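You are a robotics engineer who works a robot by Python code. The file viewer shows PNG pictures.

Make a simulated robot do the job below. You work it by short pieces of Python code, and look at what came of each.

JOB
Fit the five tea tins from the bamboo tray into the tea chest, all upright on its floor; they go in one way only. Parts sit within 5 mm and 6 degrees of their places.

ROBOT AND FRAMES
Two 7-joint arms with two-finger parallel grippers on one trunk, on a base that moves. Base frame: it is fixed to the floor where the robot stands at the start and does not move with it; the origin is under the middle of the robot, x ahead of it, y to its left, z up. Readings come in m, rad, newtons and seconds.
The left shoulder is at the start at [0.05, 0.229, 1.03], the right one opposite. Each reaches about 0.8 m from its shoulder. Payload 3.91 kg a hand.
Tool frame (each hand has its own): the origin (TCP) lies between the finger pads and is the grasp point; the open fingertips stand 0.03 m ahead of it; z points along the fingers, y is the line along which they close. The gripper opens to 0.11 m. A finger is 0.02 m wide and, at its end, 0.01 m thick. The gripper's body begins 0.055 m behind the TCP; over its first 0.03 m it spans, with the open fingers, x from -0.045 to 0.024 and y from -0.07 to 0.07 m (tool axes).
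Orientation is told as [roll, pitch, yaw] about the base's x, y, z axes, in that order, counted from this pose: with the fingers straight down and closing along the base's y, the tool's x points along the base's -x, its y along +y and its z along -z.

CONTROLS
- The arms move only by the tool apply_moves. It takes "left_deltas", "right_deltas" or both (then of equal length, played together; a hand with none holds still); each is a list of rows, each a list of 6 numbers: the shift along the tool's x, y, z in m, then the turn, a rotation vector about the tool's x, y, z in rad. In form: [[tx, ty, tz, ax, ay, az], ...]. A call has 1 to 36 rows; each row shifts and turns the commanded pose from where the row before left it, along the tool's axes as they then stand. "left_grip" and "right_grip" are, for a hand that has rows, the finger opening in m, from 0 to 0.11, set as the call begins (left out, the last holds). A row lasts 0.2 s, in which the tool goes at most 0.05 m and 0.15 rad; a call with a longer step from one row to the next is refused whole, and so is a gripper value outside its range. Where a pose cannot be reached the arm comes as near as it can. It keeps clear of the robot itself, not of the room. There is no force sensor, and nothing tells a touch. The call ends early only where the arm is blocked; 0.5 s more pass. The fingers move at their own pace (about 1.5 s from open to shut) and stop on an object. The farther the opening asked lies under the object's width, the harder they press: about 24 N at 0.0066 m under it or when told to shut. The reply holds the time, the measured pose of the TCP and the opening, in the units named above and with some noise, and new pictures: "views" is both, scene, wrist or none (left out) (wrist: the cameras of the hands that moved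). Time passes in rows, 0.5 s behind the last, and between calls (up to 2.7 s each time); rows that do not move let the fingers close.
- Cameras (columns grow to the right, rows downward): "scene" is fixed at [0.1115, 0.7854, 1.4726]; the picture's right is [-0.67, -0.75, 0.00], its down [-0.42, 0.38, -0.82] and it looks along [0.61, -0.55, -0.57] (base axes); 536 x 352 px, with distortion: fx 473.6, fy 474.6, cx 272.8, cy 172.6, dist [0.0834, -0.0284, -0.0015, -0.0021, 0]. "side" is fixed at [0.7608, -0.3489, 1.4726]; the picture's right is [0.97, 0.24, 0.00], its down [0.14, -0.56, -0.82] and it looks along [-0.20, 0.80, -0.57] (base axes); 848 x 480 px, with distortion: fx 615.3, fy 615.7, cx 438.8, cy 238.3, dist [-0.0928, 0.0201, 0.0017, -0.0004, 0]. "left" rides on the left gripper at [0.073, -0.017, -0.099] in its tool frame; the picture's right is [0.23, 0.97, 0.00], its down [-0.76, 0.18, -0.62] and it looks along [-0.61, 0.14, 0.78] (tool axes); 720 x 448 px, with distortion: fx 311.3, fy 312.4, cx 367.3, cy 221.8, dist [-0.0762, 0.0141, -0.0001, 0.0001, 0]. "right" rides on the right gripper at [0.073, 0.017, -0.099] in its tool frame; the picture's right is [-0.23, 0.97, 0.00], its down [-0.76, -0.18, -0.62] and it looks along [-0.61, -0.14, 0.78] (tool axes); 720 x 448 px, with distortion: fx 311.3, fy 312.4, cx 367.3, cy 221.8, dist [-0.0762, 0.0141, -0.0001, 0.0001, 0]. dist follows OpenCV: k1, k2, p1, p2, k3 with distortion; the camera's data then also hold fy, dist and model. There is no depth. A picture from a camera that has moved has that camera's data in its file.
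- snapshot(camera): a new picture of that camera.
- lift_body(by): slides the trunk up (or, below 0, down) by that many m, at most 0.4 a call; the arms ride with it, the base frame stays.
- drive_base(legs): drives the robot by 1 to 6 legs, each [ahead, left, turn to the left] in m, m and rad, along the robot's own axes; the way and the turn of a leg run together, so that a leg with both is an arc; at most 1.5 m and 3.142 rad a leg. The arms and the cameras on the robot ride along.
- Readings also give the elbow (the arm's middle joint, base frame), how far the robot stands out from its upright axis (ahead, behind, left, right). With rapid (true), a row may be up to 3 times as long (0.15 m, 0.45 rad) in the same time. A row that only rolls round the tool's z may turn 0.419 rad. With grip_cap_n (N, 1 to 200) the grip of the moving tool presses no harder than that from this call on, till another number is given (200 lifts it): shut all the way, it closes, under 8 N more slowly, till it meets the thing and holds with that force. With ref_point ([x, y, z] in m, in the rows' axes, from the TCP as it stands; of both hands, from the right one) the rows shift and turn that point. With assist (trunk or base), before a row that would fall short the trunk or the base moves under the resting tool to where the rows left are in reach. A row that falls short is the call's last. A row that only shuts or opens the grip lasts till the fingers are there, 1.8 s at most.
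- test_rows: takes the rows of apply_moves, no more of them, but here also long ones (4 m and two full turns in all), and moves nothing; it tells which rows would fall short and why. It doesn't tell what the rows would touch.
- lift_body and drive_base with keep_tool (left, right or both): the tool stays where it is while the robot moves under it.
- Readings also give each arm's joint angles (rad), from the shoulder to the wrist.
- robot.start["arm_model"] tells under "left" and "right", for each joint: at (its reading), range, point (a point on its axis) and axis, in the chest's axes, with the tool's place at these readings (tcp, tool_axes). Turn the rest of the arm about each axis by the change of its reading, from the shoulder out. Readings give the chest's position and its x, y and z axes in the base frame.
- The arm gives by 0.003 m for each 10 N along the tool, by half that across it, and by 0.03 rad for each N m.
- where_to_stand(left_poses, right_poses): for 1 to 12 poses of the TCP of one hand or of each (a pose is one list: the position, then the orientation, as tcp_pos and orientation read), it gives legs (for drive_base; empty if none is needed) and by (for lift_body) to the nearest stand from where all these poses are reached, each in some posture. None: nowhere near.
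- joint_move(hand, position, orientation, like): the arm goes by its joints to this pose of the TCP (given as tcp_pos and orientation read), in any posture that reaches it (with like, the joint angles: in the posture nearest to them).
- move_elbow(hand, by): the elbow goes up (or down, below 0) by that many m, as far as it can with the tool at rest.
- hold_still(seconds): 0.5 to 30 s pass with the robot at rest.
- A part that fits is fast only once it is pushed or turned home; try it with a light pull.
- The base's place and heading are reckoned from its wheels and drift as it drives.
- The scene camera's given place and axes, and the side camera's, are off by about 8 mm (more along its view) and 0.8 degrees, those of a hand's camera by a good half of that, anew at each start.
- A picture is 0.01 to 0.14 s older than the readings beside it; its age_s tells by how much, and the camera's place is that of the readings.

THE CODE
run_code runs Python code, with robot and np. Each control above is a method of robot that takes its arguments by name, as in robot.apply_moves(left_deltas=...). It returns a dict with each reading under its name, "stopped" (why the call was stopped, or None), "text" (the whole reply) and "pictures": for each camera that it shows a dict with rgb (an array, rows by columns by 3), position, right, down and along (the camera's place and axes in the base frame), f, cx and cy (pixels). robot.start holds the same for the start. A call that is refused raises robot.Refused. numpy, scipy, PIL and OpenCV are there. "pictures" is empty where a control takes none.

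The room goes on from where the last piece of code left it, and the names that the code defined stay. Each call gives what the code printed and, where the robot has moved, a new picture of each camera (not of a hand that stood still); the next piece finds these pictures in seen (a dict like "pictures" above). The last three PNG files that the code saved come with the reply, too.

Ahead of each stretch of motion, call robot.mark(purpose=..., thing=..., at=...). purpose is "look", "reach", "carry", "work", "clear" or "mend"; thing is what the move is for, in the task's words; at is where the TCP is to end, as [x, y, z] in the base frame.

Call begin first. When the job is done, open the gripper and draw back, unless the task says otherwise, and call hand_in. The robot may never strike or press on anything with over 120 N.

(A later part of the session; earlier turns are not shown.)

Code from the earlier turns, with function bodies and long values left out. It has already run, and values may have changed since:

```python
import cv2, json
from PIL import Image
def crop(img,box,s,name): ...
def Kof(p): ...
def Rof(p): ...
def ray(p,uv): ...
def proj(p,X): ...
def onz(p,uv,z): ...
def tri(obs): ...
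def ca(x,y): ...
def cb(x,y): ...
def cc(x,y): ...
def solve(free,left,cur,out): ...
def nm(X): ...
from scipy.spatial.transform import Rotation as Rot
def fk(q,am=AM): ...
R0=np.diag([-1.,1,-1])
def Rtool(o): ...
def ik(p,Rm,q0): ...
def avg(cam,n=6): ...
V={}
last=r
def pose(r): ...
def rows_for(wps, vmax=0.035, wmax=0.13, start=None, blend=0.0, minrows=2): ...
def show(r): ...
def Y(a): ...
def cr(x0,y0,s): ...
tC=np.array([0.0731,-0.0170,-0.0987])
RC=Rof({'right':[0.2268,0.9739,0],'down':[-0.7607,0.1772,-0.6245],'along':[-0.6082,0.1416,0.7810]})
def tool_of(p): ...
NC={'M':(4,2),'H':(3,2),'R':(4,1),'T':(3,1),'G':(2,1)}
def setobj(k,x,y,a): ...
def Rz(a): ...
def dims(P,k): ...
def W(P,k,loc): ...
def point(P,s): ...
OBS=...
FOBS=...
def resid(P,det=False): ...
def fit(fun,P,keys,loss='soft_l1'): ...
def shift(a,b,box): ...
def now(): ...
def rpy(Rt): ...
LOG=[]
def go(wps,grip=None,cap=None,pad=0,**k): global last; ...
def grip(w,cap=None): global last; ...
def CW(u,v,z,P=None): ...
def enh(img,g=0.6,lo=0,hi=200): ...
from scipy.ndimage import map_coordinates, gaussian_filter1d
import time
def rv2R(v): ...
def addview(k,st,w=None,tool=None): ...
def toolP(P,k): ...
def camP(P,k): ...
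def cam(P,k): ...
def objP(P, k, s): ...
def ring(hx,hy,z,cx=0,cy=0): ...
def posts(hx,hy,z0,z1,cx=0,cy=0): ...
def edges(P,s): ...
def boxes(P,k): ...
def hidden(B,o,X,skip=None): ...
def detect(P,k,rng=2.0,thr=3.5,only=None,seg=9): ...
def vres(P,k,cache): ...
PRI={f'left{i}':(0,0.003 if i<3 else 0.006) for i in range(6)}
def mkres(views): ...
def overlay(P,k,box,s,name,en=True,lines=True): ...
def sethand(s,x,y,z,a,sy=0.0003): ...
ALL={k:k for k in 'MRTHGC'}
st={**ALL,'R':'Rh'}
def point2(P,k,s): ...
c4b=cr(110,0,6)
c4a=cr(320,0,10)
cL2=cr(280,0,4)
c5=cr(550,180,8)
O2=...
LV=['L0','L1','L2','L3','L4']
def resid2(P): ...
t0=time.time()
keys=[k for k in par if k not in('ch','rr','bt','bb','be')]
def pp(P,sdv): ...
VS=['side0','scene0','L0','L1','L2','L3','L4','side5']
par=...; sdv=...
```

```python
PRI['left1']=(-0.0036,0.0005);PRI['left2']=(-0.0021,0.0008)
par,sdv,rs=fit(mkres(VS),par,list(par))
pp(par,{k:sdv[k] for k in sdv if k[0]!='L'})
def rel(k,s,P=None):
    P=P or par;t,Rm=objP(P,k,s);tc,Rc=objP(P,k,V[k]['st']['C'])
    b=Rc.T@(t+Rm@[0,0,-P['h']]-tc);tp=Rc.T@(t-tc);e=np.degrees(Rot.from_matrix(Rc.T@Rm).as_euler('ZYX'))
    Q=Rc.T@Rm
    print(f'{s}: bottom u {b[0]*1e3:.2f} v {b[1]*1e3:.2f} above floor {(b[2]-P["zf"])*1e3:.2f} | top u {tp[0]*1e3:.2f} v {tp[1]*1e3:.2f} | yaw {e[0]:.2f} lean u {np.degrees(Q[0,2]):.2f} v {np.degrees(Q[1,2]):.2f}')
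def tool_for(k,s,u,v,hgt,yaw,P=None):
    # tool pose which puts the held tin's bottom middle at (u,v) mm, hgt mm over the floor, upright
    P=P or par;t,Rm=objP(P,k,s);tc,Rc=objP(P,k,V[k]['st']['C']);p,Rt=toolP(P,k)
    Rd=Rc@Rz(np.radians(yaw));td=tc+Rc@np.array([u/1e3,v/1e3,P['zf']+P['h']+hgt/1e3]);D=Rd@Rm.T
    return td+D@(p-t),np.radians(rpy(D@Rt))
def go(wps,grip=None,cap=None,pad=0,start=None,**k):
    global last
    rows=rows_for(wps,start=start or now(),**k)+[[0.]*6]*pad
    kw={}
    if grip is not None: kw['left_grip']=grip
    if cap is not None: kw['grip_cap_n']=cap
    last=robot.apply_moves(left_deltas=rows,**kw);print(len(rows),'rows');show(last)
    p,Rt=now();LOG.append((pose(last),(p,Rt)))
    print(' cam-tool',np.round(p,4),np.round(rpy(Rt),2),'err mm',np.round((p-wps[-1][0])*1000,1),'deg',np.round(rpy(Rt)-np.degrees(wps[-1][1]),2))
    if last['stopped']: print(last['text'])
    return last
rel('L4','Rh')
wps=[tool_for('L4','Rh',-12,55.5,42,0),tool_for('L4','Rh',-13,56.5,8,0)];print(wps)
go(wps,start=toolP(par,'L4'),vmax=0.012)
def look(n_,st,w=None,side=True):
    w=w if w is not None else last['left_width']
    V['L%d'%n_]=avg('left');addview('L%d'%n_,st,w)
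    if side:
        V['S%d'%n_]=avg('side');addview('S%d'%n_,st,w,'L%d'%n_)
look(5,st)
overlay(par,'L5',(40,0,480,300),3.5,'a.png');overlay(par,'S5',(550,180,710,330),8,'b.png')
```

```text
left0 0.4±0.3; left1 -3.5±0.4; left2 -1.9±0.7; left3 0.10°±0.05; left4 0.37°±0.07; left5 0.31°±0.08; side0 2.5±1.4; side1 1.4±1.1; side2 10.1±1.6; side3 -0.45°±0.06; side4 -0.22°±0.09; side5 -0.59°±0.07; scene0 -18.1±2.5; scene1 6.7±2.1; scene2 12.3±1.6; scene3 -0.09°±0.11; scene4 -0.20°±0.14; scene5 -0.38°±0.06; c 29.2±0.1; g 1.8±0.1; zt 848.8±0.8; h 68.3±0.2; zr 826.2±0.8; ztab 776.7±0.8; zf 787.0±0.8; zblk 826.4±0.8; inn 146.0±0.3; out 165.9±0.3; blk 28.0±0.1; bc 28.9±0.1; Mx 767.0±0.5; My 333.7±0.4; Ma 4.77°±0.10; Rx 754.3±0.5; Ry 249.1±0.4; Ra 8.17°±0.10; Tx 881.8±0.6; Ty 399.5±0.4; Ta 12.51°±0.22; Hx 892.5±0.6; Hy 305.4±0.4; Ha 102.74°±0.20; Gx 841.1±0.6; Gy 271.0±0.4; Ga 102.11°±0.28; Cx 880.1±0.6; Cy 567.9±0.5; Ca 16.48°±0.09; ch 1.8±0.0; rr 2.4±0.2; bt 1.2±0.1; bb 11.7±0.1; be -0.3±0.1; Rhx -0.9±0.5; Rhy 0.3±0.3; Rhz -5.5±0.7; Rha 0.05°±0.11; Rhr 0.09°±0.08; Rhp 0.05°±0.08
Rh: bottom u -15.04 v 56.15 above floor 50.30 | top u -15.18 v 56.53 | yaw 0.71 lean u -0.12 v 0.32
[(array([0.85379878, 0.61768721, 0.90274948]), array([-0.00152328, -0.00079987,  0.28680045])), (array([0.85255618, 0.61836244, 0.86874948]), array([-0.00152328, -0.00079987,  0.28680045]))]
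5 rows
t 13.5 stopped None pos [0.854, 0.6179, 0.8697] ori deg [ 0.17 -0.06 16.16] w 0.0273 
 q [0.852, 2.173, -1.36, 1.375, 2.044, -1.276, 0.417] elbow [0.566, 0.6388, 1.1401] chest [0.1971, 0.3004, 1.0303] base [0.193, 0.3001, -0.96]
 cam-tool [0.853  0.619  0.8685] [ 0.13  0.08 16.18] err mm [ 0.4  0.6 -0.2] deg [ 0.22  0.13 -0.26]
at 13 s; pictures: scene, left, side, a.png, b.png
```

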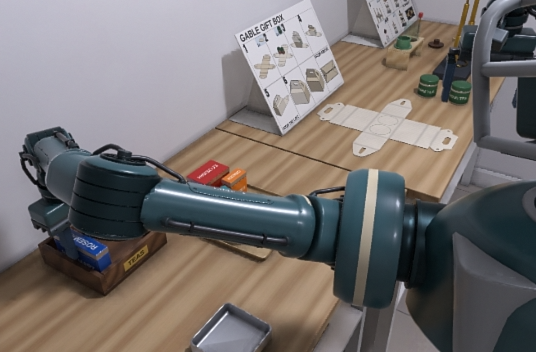

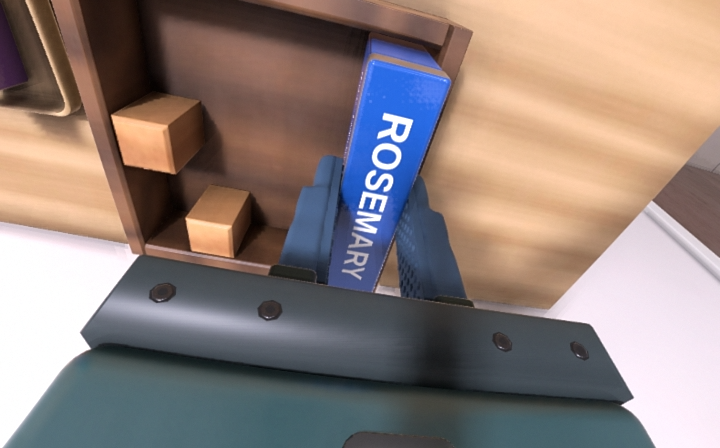

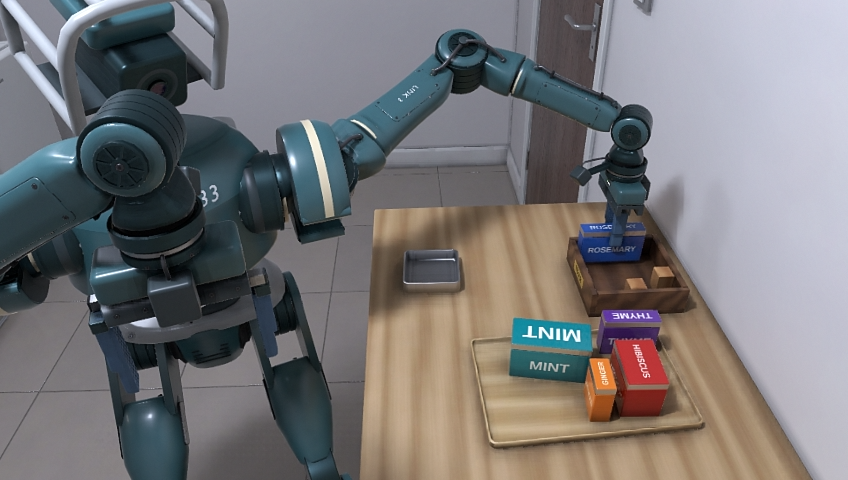

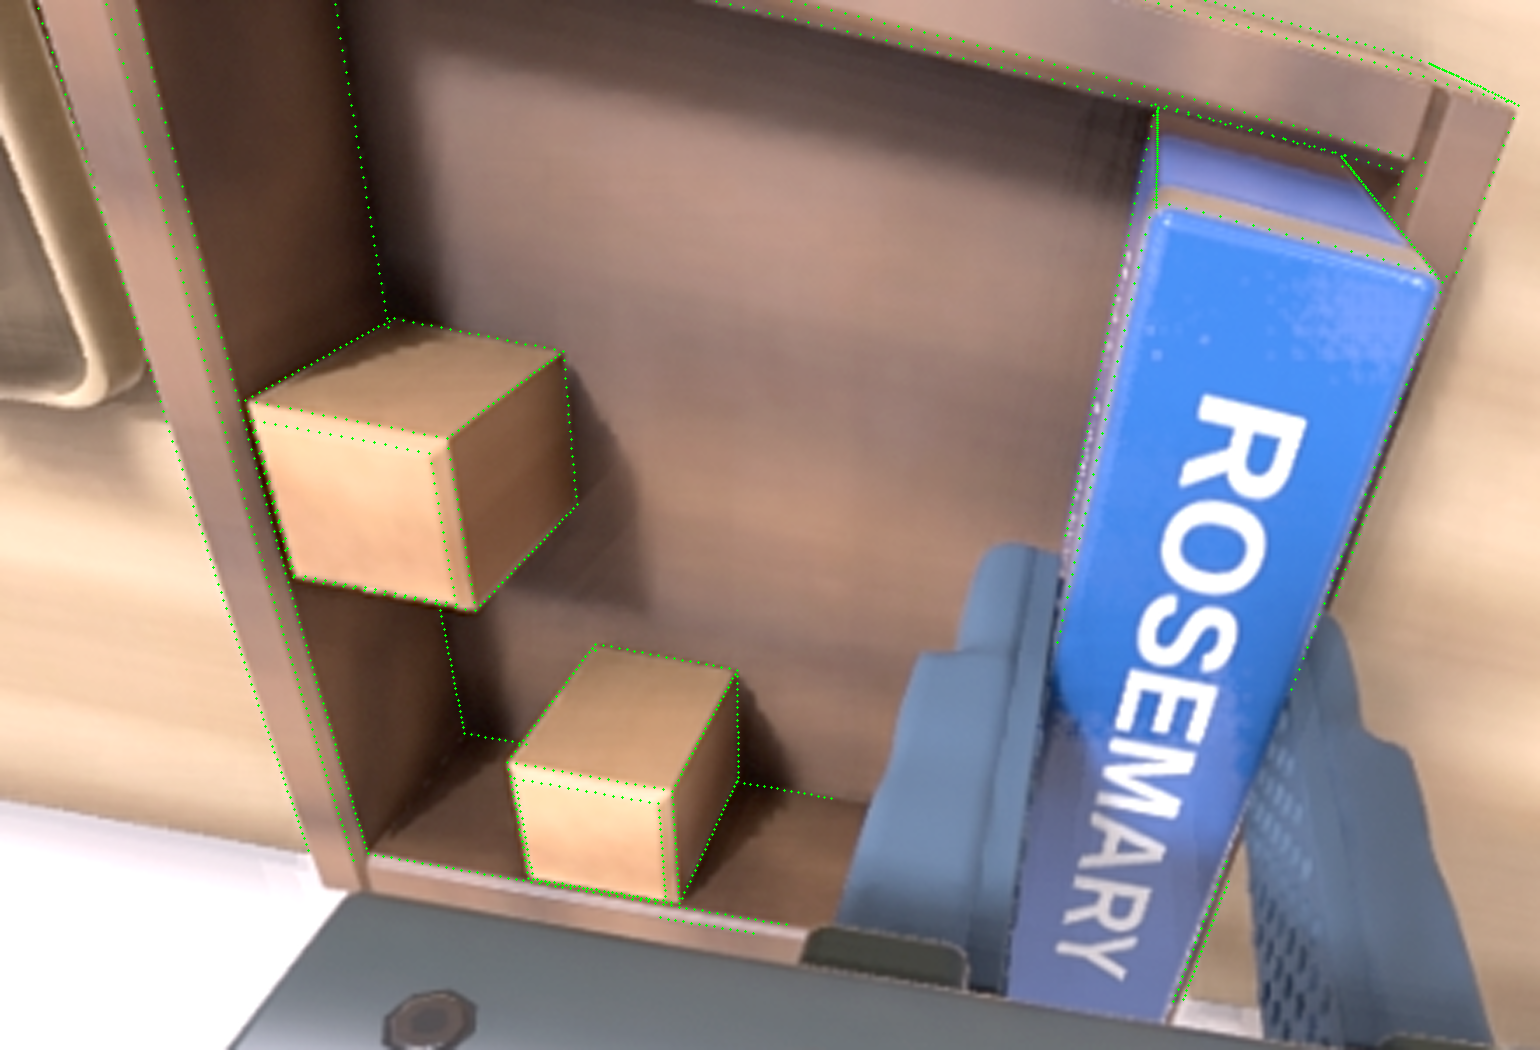

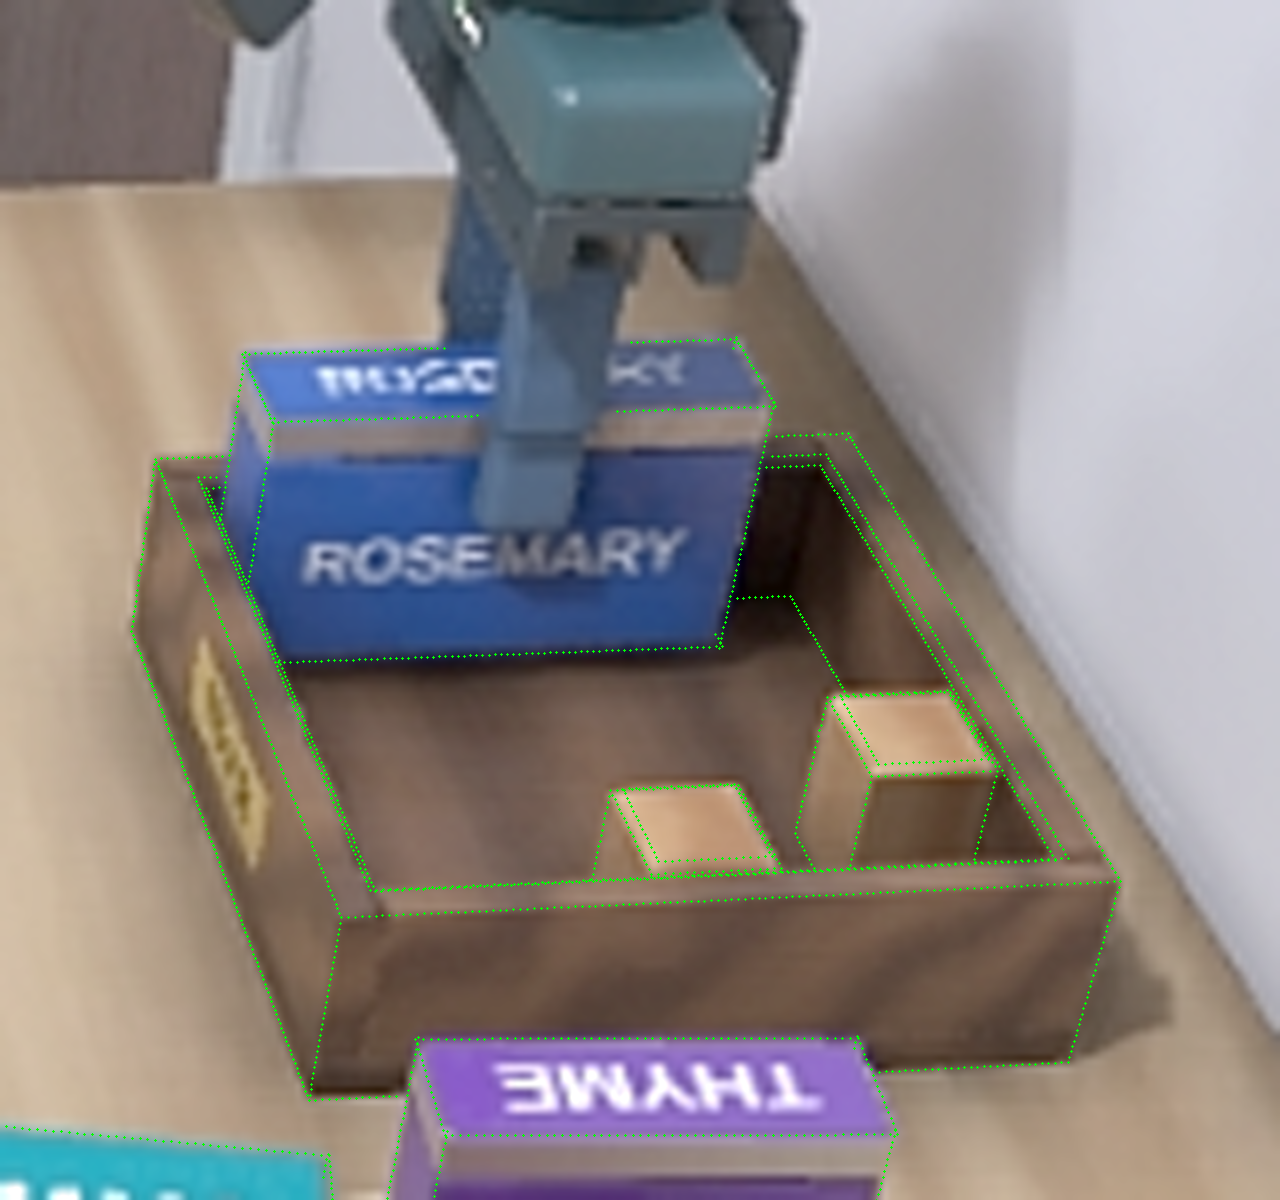

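```python
def vk(k): return [f'{k}_{i}' for i in range(6)]
def sk(s): return [s+a for a in ('xyzarp' if s[1:2]=='h' else 'xya')]
def local(views,keys,rngs=(2.5,1.5,1.25),only=None):
    global par
    for rg in rngs:
        for k in views: detect(par,k,rng=rg,only=only)
        par,sdv,rs=fit(mkres(views),par,keys)
    pp(par,sdv)
    for k in views: print(k,{s:(len(e),round(float(np.median(abs(e))),2)) for s,e in vres(par,k,{}).items()})
local(['L5'],vk('L5'),only=['C'])
detect(par,'S5',rng=1.25,only=['Rh'])
VS+=['L5','S5']
par,sdv,rs=fit(mkres(VS),par,list(par));pp(par,{k:sdv[k] for k in sdv if k[0]!='L' or k[1] in '45'})
rel('L4','Rh');rel('L5','Rh')
```

```text
L5_0 -0.5±0.0; L5_1 0.1±0.1; L5_2 -0.0±0.1; L5_3 -0.08°±0.06; L5_4 -0.08°±0.05; L5_5 0.05°±0.03
L5 {'C': (301, 0.21)}
left0 0.6±0.3; left1 -3.5±0.4; left2 -1.9±0.7; left3 0.11°±0.05; left4 0.41°±0.06; left5 0.30°±0.06; side0 2.0±1.3; side1 1.2±1.1; side2 10.4±1.4; side3 -0.44°±0.05; side4 -0.26°±0.08; side5 -0.60°±0.06; scene0 -18.8±2.4; scene1 6.6±2.1; scene2 12.3±1.3; scene3 -0.09°±0.11; scene4 -0.23°±0.14; scene5 -0.40°±0.06; c 29.2±0.1; g 1.8±0.1; zt 848.9±0.8; h 68.2±0.2; zr 826.3±0.8; ztab 776.8±0.8; zf 787.1±0.8; zblk 826.5±0.8; inn 146.0±0.2; out 165.8±0.2; blk 28.0±0.1; bc 28.9±0.0; Mx 767.1±0.5; My 333.7±0.4; Ma 4.74°±0.09; Rx 754.3±0.5; Ry 249.2±0.4; Ra 8.13°±0.09; Tx 881.9±0.6; Ty 399.4±0.4; Ta 12.46°±0.22; Hx 892.5±0.6; Hy 305.3±0.4; Ha 102.70°±0.20; Gx 841.1±0.5; Gy 270.9±0.4; Ga 102.08°±0.28; Cx 880.3±0.6; Cy 567.8±0.4; Ca 16.43°±0.08; ch 1.9±0.0; rr 2.4±0.2; bt 1.2±0.1; bb 11.6±0.1; be -0.3±0.1; Rhx -0.9±0.5; Rhy 0.3±0.3; Rhz -5.3±0.7; Rha 0.00°±0.10; Rhr 0.06°±0.07; Rhp 0.03°±0.08; L4_0 0.2±0.4; L4_1 0.1±0.4; L4_2 -0.9±0.3; L4_3 -0.08°±0.07; L4_4 -0.04°±0.06; L4_5 0.11°±0.05; L5_0 -0.2±0.4;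 L5_1 0.1±0.4; L5_2 -0.0±0.3; L5_3 -0.09°±0.07; L5_4 -0.05°±0.06; L5_5 0.01°±0.05
Rh: bottom u -15.07 v 56.10 above floor 50.28 | top u -15.26 v 56.53 | yaw 0.71 lean u -0.16 v 0.36
Rh: bottom u -12.99 v 57.35 above floor 7.85 | top u -12.89 v 57.25 | yaw -0.24 lean u 0.08 v -0.08
at 13 s; pictures: none, as the robot has not moved
```

```python
wps=[tool_for('L5','Rh',-15.0,58.8,3,0),tool_for('L5','Rh',-15.1,58.8,-0.4,0)]
go(wps,start=toolP(par,'L5'),vmax=0.006)
look(6,st)
local(['L6'],vk('L6'),only=['C']);rel('L6','Rh')
print(shift(V['L6'],V['L5'],(365,100,420,200)))
overlay(par,'L6',(40,0,490,300),3.5,'a.png');overlay(par,'S6',(550,180,710,330),8,'b.png')
```

```text
3 rows
t 14.3 stopped None pos [0.8517, 0.6186, 0.8614] ori deg [ 0.17  0.   16.67] w 0.0273 
 q [0.859, 2.171, -1.382, 1.384, 2.042, -1.255, 0.426] elbow [0.5628, 0.6414, 1.1392] chest [0.1972, 0.3004, 1.0303] base [0.193, 0.3001, -0.96]
 cam-tool [0.8511 0.6194 0.8614] [ 0.21  0.22 16.71] err mm [ 0.9 -0.5  1.1] deg [0.27 0.25 0.28]
L6_0 -0.1±0.0; L6_1 0.3±0.1; L6_2 -0.4±0.1; L6_3 -0.10°±0.07; L6_4 -0.18°±0.04; L6_5 0.02°±0.02
L6 {'C': (296, 0.17)}
Rh: bottom u -14.48 v 58.56 above floor 0.30 | top u -14.37 v 58.41 | yaw 0.30 lean u 0.10 v -0.12
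((-0.023244280473882384, -0.017876709997203477), 0.9989722341696421)
at 14 s; pictures: scene, left, side, a.png, b.png
```

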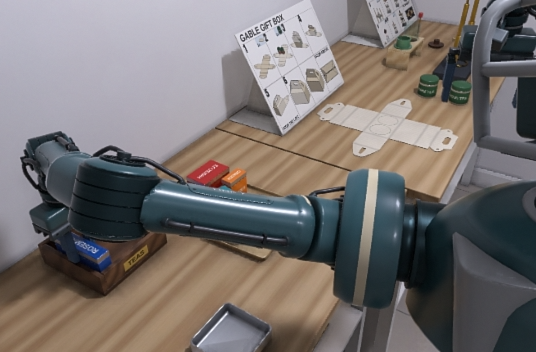

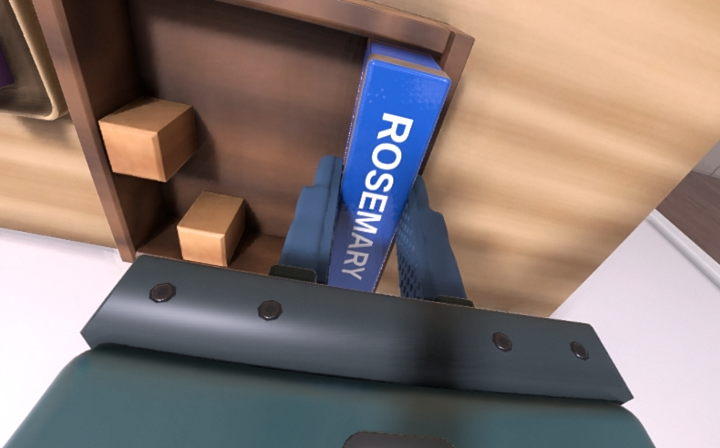

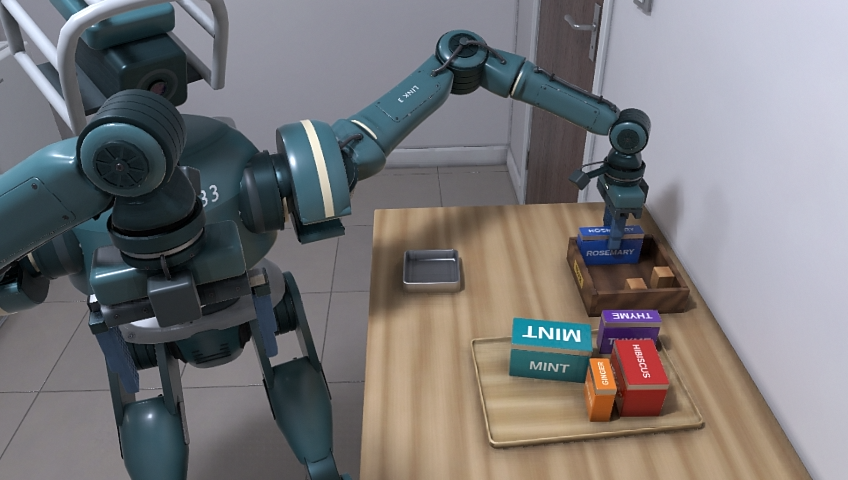

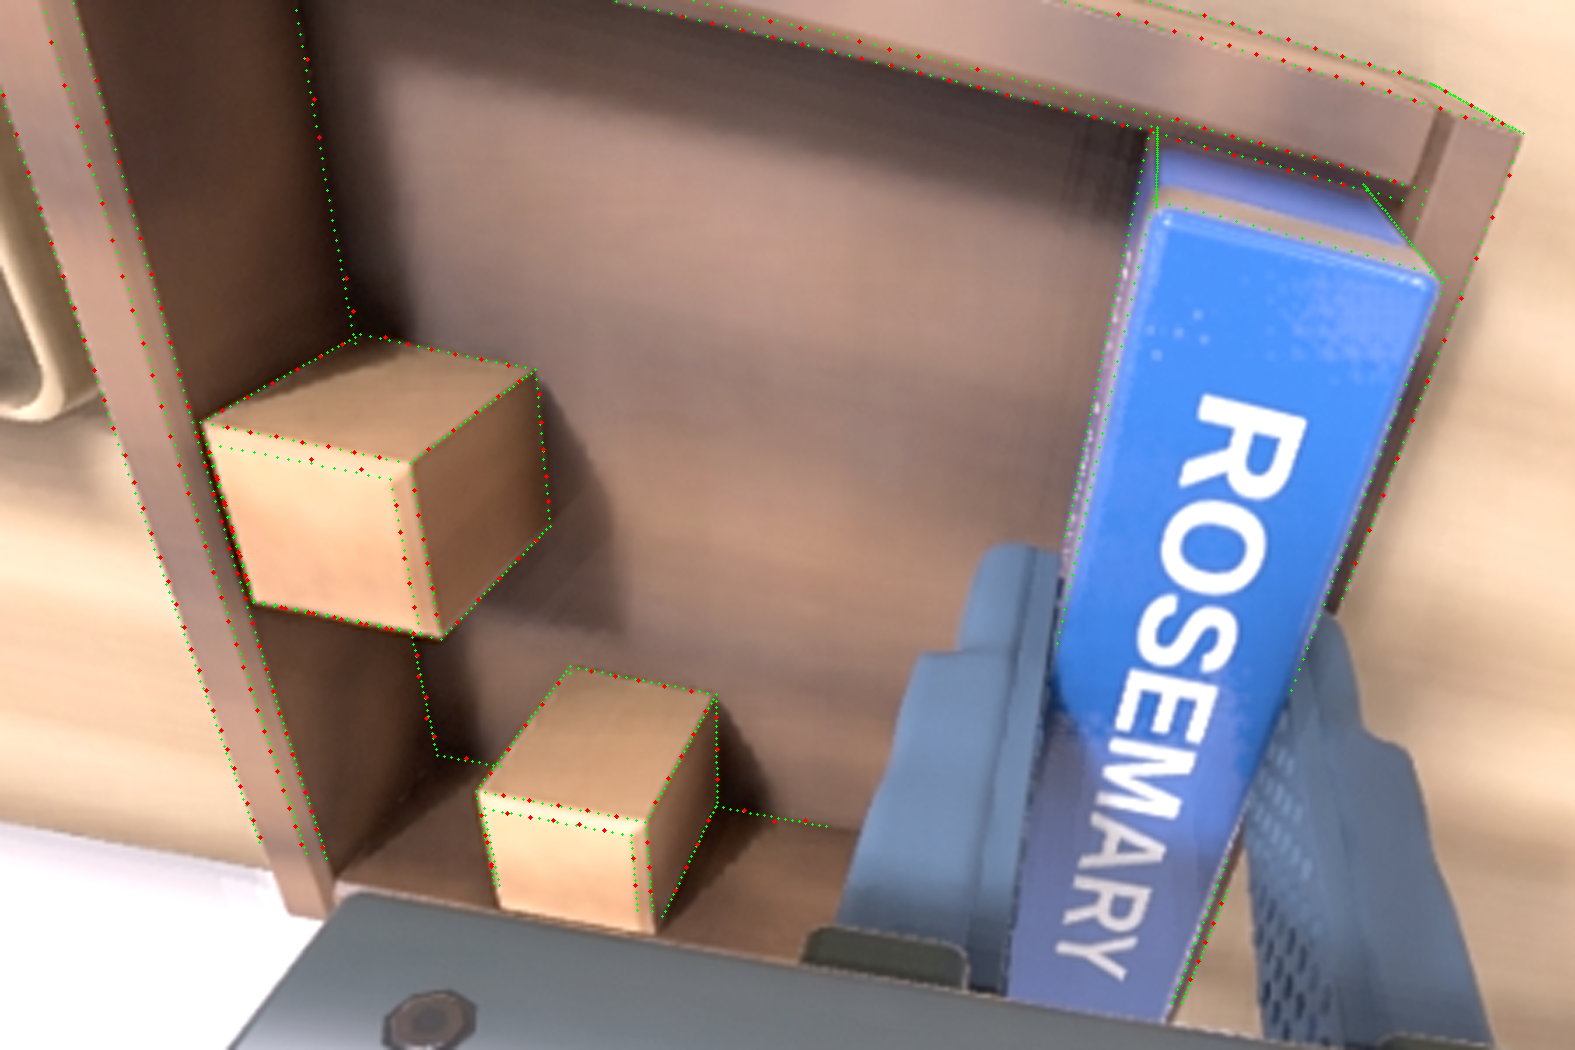

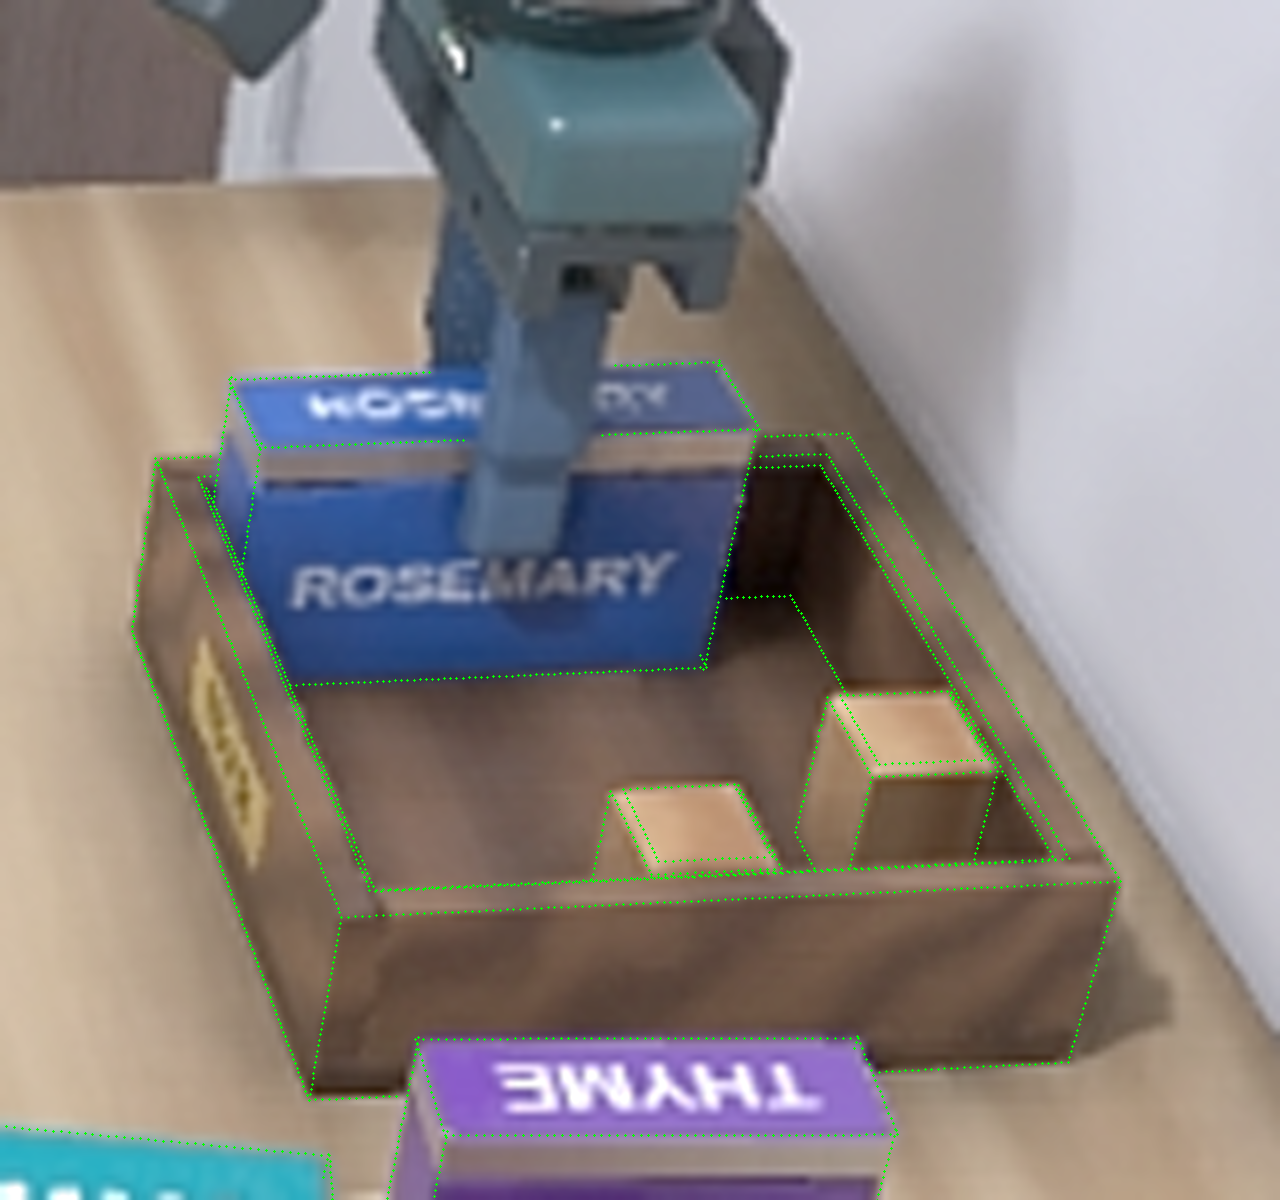

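```python
t_,Rm_=objP(par,'L6','Rh');par.update(Rcx=t_[0],Rcy=t_[1],Rca=np.arctan2(Rm_[1,0],Rm_[0,0]))
p,Rt=now()
robot.mark(purpose="clear",thing="rosemary tea tin",at=[float(p[0]),float(p[1]),0.91])
grip(0.038)
st={**ALL,'R':'Rc'}
look(7,st)
gH=W(par,'H',[0.019,0,0.854]);aH=np.degrees(par['Ha'])
robot.mark(purpose="reach",thing="hibiscus tea tin",at=[float(x) for x in gH])
wps=[([p[0],p[1],0.925],Y(16.7)),([gH[0],gH[1]+0.02,0.925],Y(aH)),([gH[0],gH[1],0.905],Y(aH))]
tr=robot.test_rows(left_deltas=rows_for(wps,start=now()))['text'];print(tr)
if 'every row' in tr:
    go(wps,grip=0.074)
    look(8,st)
    overlay(par,'L8',(150,0,650,320),3.2,'a.png');overlay(par,'S8',(540,200,720,430),6,'b.png')
```

```text
t 14.9 stopped None pos [0.8517, 0.6186, 0.8614] ori deg [ 0.17  0.   16.67] w 0.0386 
 q [0.859, 2.169, -1.382, 1.384, 2.042, -1.255, 0.426] elbow [0.5664, 0.6393, 1.1371] chest [0.1971, 0.3004, 1.0303] base [0.193, 0.3001, -0.96]
 cam-tool [0.8511 0.6194 0.8614] [ 0.23  0.21 16.7 ]
every row is in reach
16 rows
t 18.6 stopped None pos [0.887, 0.325, 0.9067] ori deg [ -0.46   0.11 102.5 ] w 0.0743 
 q [-0.188, 2.124, -0.244, 1.457, 2.192, -1.237, 2.513] elbow [0.6575, 0.5029, 1.1824] chest [0.1972, 0.2993, 1.0294] base [0.193, 0.3001, -0.96]
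 cam-tool [0.8875 0.3249 0.9061] [ -0.54   0.18 102.49] err mm [-0.9  1.   1.1] deg [-0.54  0.18 -0.22]
at 19 s; pictures: scene, left, side, a.png, b.png
```

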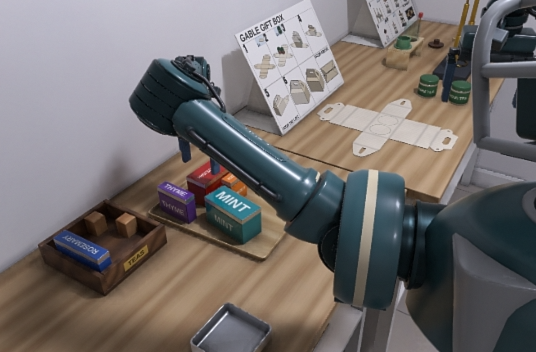

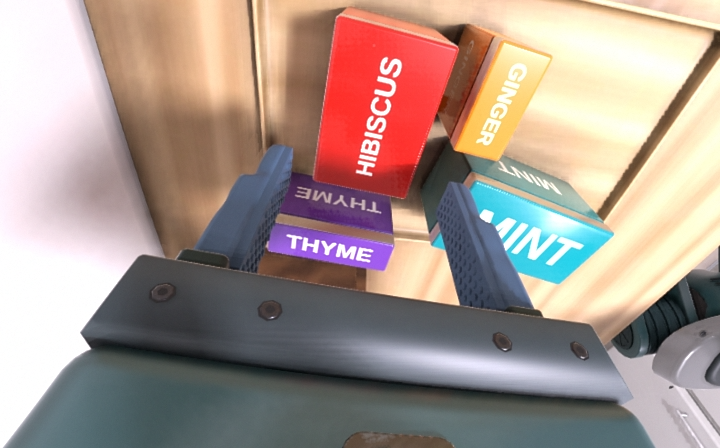

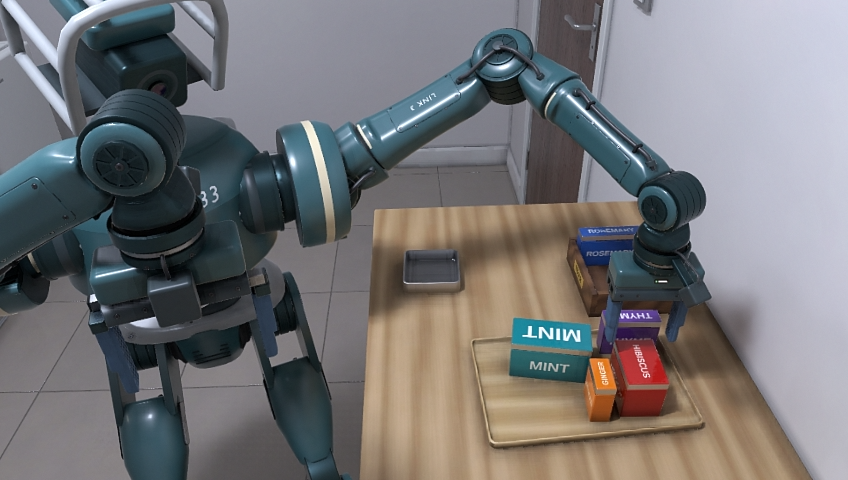

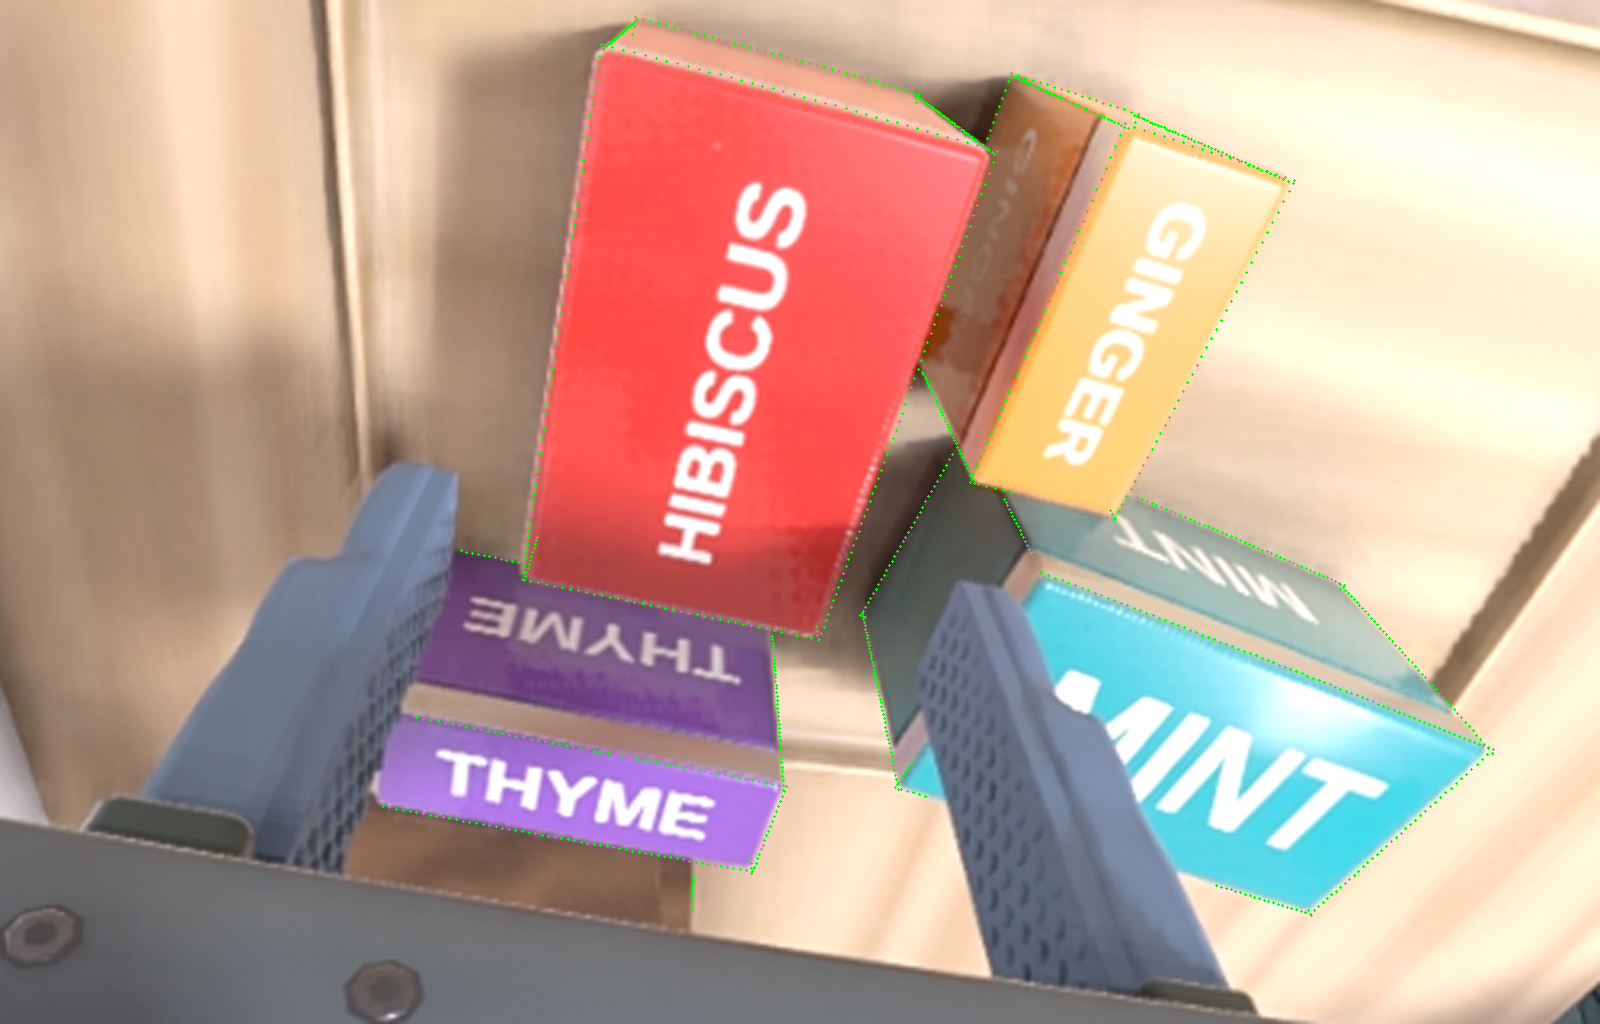

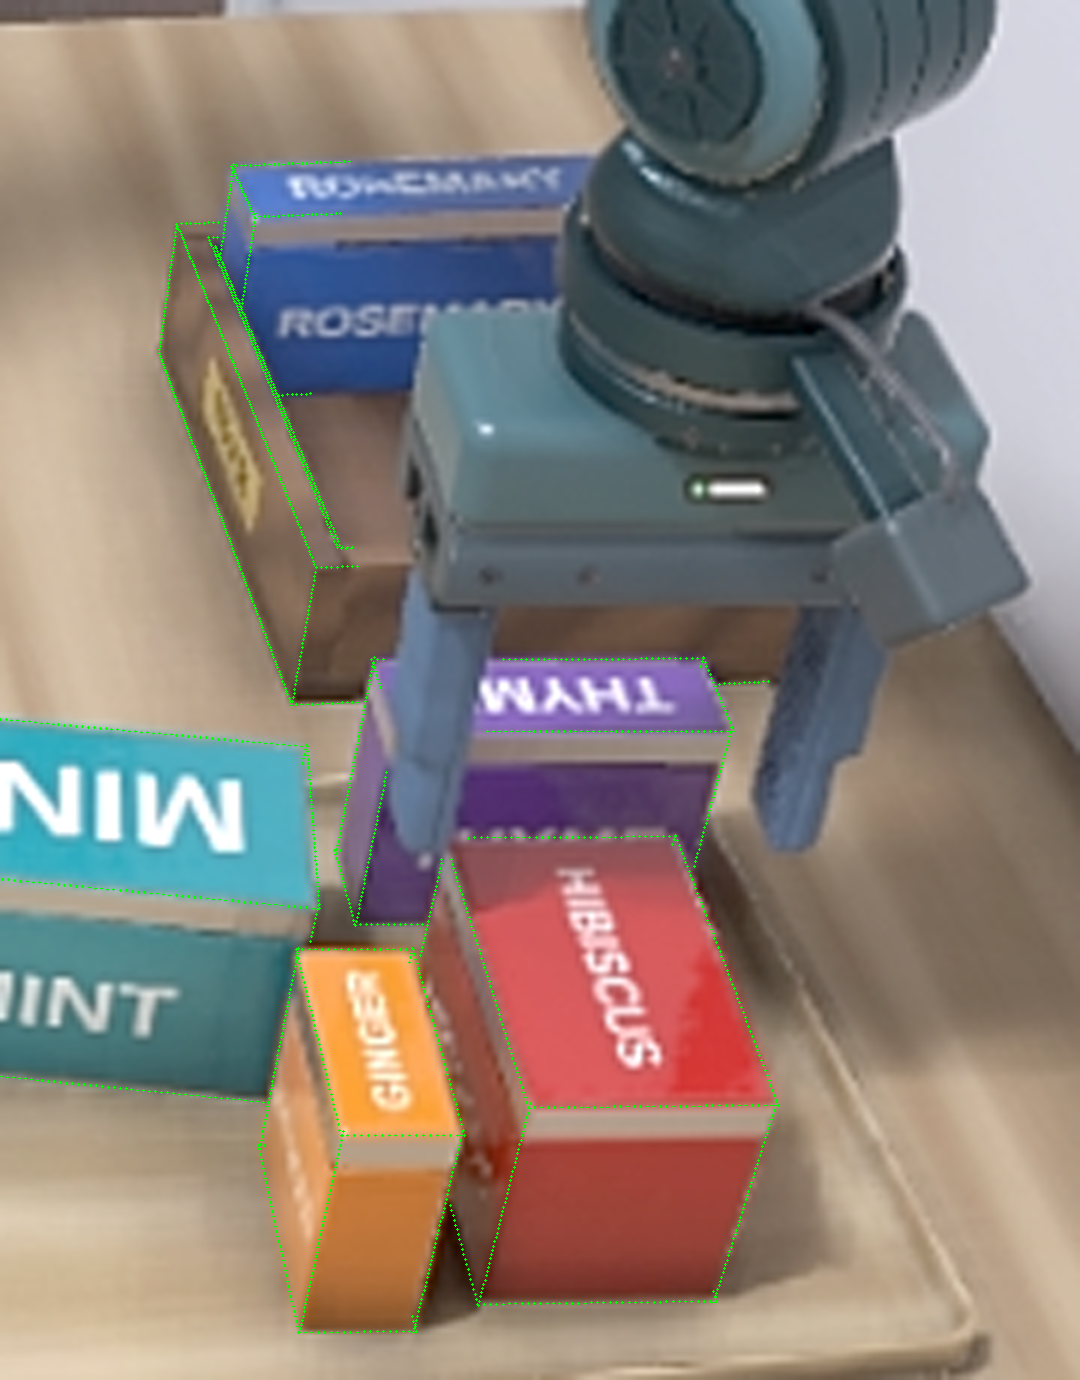

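```python
local(['L8'],vk('L8'),only=['H','G','M','T'])
VS+=['L8']
def glob(extra=()):
    global par,sdv
    used=set()
    for k in VS:
        if V[k]['cam']=='left': used|=set(vk(k))
        for s in V[k]['obs']: used|=set(sk(s))
    keys=[f'{c}{i}' for c in('left','side','scene') for i in range(6)]+['c','g','zt','h','zr','ztab','zf','zblk','inn','out','blk','bc','ch','rr','bt','bb','be']+sorted(used)
    par,sdv,rs=fit(mkres(VS),par,keys);pp(par,{k:sdv[k] for k in sdv if k[0]!='L' or k.split('_')[0] in extra})
glob(['L8'])
gH=W(par,'H',[0.0195,0,0.8545]);aH=np.degrees(par['Ha'])
go([([gH[0],gH[1],0.885],Y(aH)),(gH,Y(aH))],start=toolP(par,'L8'),vmax=0.018)
look(9,st)
local(['L9'],vk('L9'),only=['H','G','M','T'])
def intool(k,s):
    p,Rt=toolP(par,k);Rg=Rt@R0;t,Rm=objP(par,k,s);x=Rg.T@(t-p);e=np.degrees(Rot.from_matrix(Rg.T@Rm).as_euler('ZYX'));print(s,'in hand frame',np.round(x*1e3,2),np.round(e,2));return x,e
intool('L9','H');intool('L9','G')
overlay(par,'L9',(150,0,650,320),3.2,'a.png')
```

```text
L8_0 -0.1±0.1; L8_1 -0.3±0.1; L8_2 0.3±0.1; L8_3 0.17°±0.05; L8_4 0.02°±0.04; L8_5 0.08°±0.02
L8 {'M': (71, 0.14), 'T': (47, 0.27), 'H': (76, 0.2), 'G': (63, 0.22)}
left0 0.5±0.3; left1 -3.5±0.4; left2 -1.9±0.6; left3 0.14°±0.04; left4 0.39°±0.06; left5 0.31°±0.06; side0 1.8±1.2; side1 1.0±1.1; side2 10.3±1.3; side3 -0.43°±0.05; side4 -0.27°±0.07; side5 -0.59°±0.06; scene0 -18.8±2.4; scene1 6.9±2.1; scene2 12.0±1.3; scene3 -0.10°±0.11; scene4 -0.23°±0.13; scene5 -0.41°±0.06; c 29.0±0.0; g 1.7±0.1; zt 848.9±0.7; h 68.3±0.2; zr 826.3±0.7; ztab 776.8±0.7; zf 787.1±0.7; zblk 826.4±0.7; inn 146.1±0.2; out 165.9±0.2; blk 28.0±0.1; bc 28.9±0.0; ch 1.9±0.0; rr 2.3±0.2; bt 1.3±0.1; bb 11.8±0.1; be -0.3±0.0; Ca 16.43°±0.07; Cx 880.4±0.4; Cy 567.8±0.4; Ga 102.19°±0.16; Gx 841.0±0.3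; Gy 270.9±0.3; Ha 102.89°±0.10; Hx 892.6±0.3; Hy 305.4±0.3; L8_0 -0.0±0.4; L8_1 -0.1±0.4; L8_2 0.1±0.2; L8_3 0.08°±0.06; L8_4 0.08°±0.06; L8_5 0.10°±0.05; Ma 4.77°±0.08; Mx 767.0±0.3; My 333.7±0.3; Ra 8.16°±0.08; Rha 0.03°±0.10; Rhp -0.02°±0.07; Rhr 0.09°±0.07; Rhx -1.1±0.3; Rhy 0.3±0.2; Rhz -5.3±0.7; Rx 754.2±0.3; Ry 249.1±0.3; Ta 12.56°±0.16; Tx 882.0±0.3; Ty 399.4±0.3
5 rows
t 19.9 stopped None pos [0.8884, 0.3226, 0.8536] ori deg [  0.17   0.   102.9 ] w 0.0743 
 q [-0.298, 2.068, -0.225, 1.47, 2.161, -1.131, 2.536] elbow [0.6726, 0.4994, 1.1635] chest [0.1983, 0.299, 1.0298] base [0.193, 0.3001, -0.96]
 cam-tool [0.8859 0.3233 0.8537] [9.0000e-02 1.7000e-01 1.0282e+02] err mm [-2.3 -1.1 -0.8] deg [ 0.09  0.17 -0.07]
L9_0 1.0±0.0; L9_1 -0.6±0.0; L9_2 -0.0±0.1; L9_3 0.05°±0.04; L9_4 -0.19°±0.05; L9_5 -0.07°±0.03
L9 {'M': (61, 0.08), 'T': (3, 0.64), 'H': (84, 0.15), 'G': (64, 0.37)}
H in hand frame [-18.18  -1.74  -4.81] [ 0.14 -0.16  0.1 ]
G in hand frame [-40.43  56.15  -4.77] [-0.56 -0.16  0.1 ]
at 20 s; pictures: scene, left, side, a.png
```

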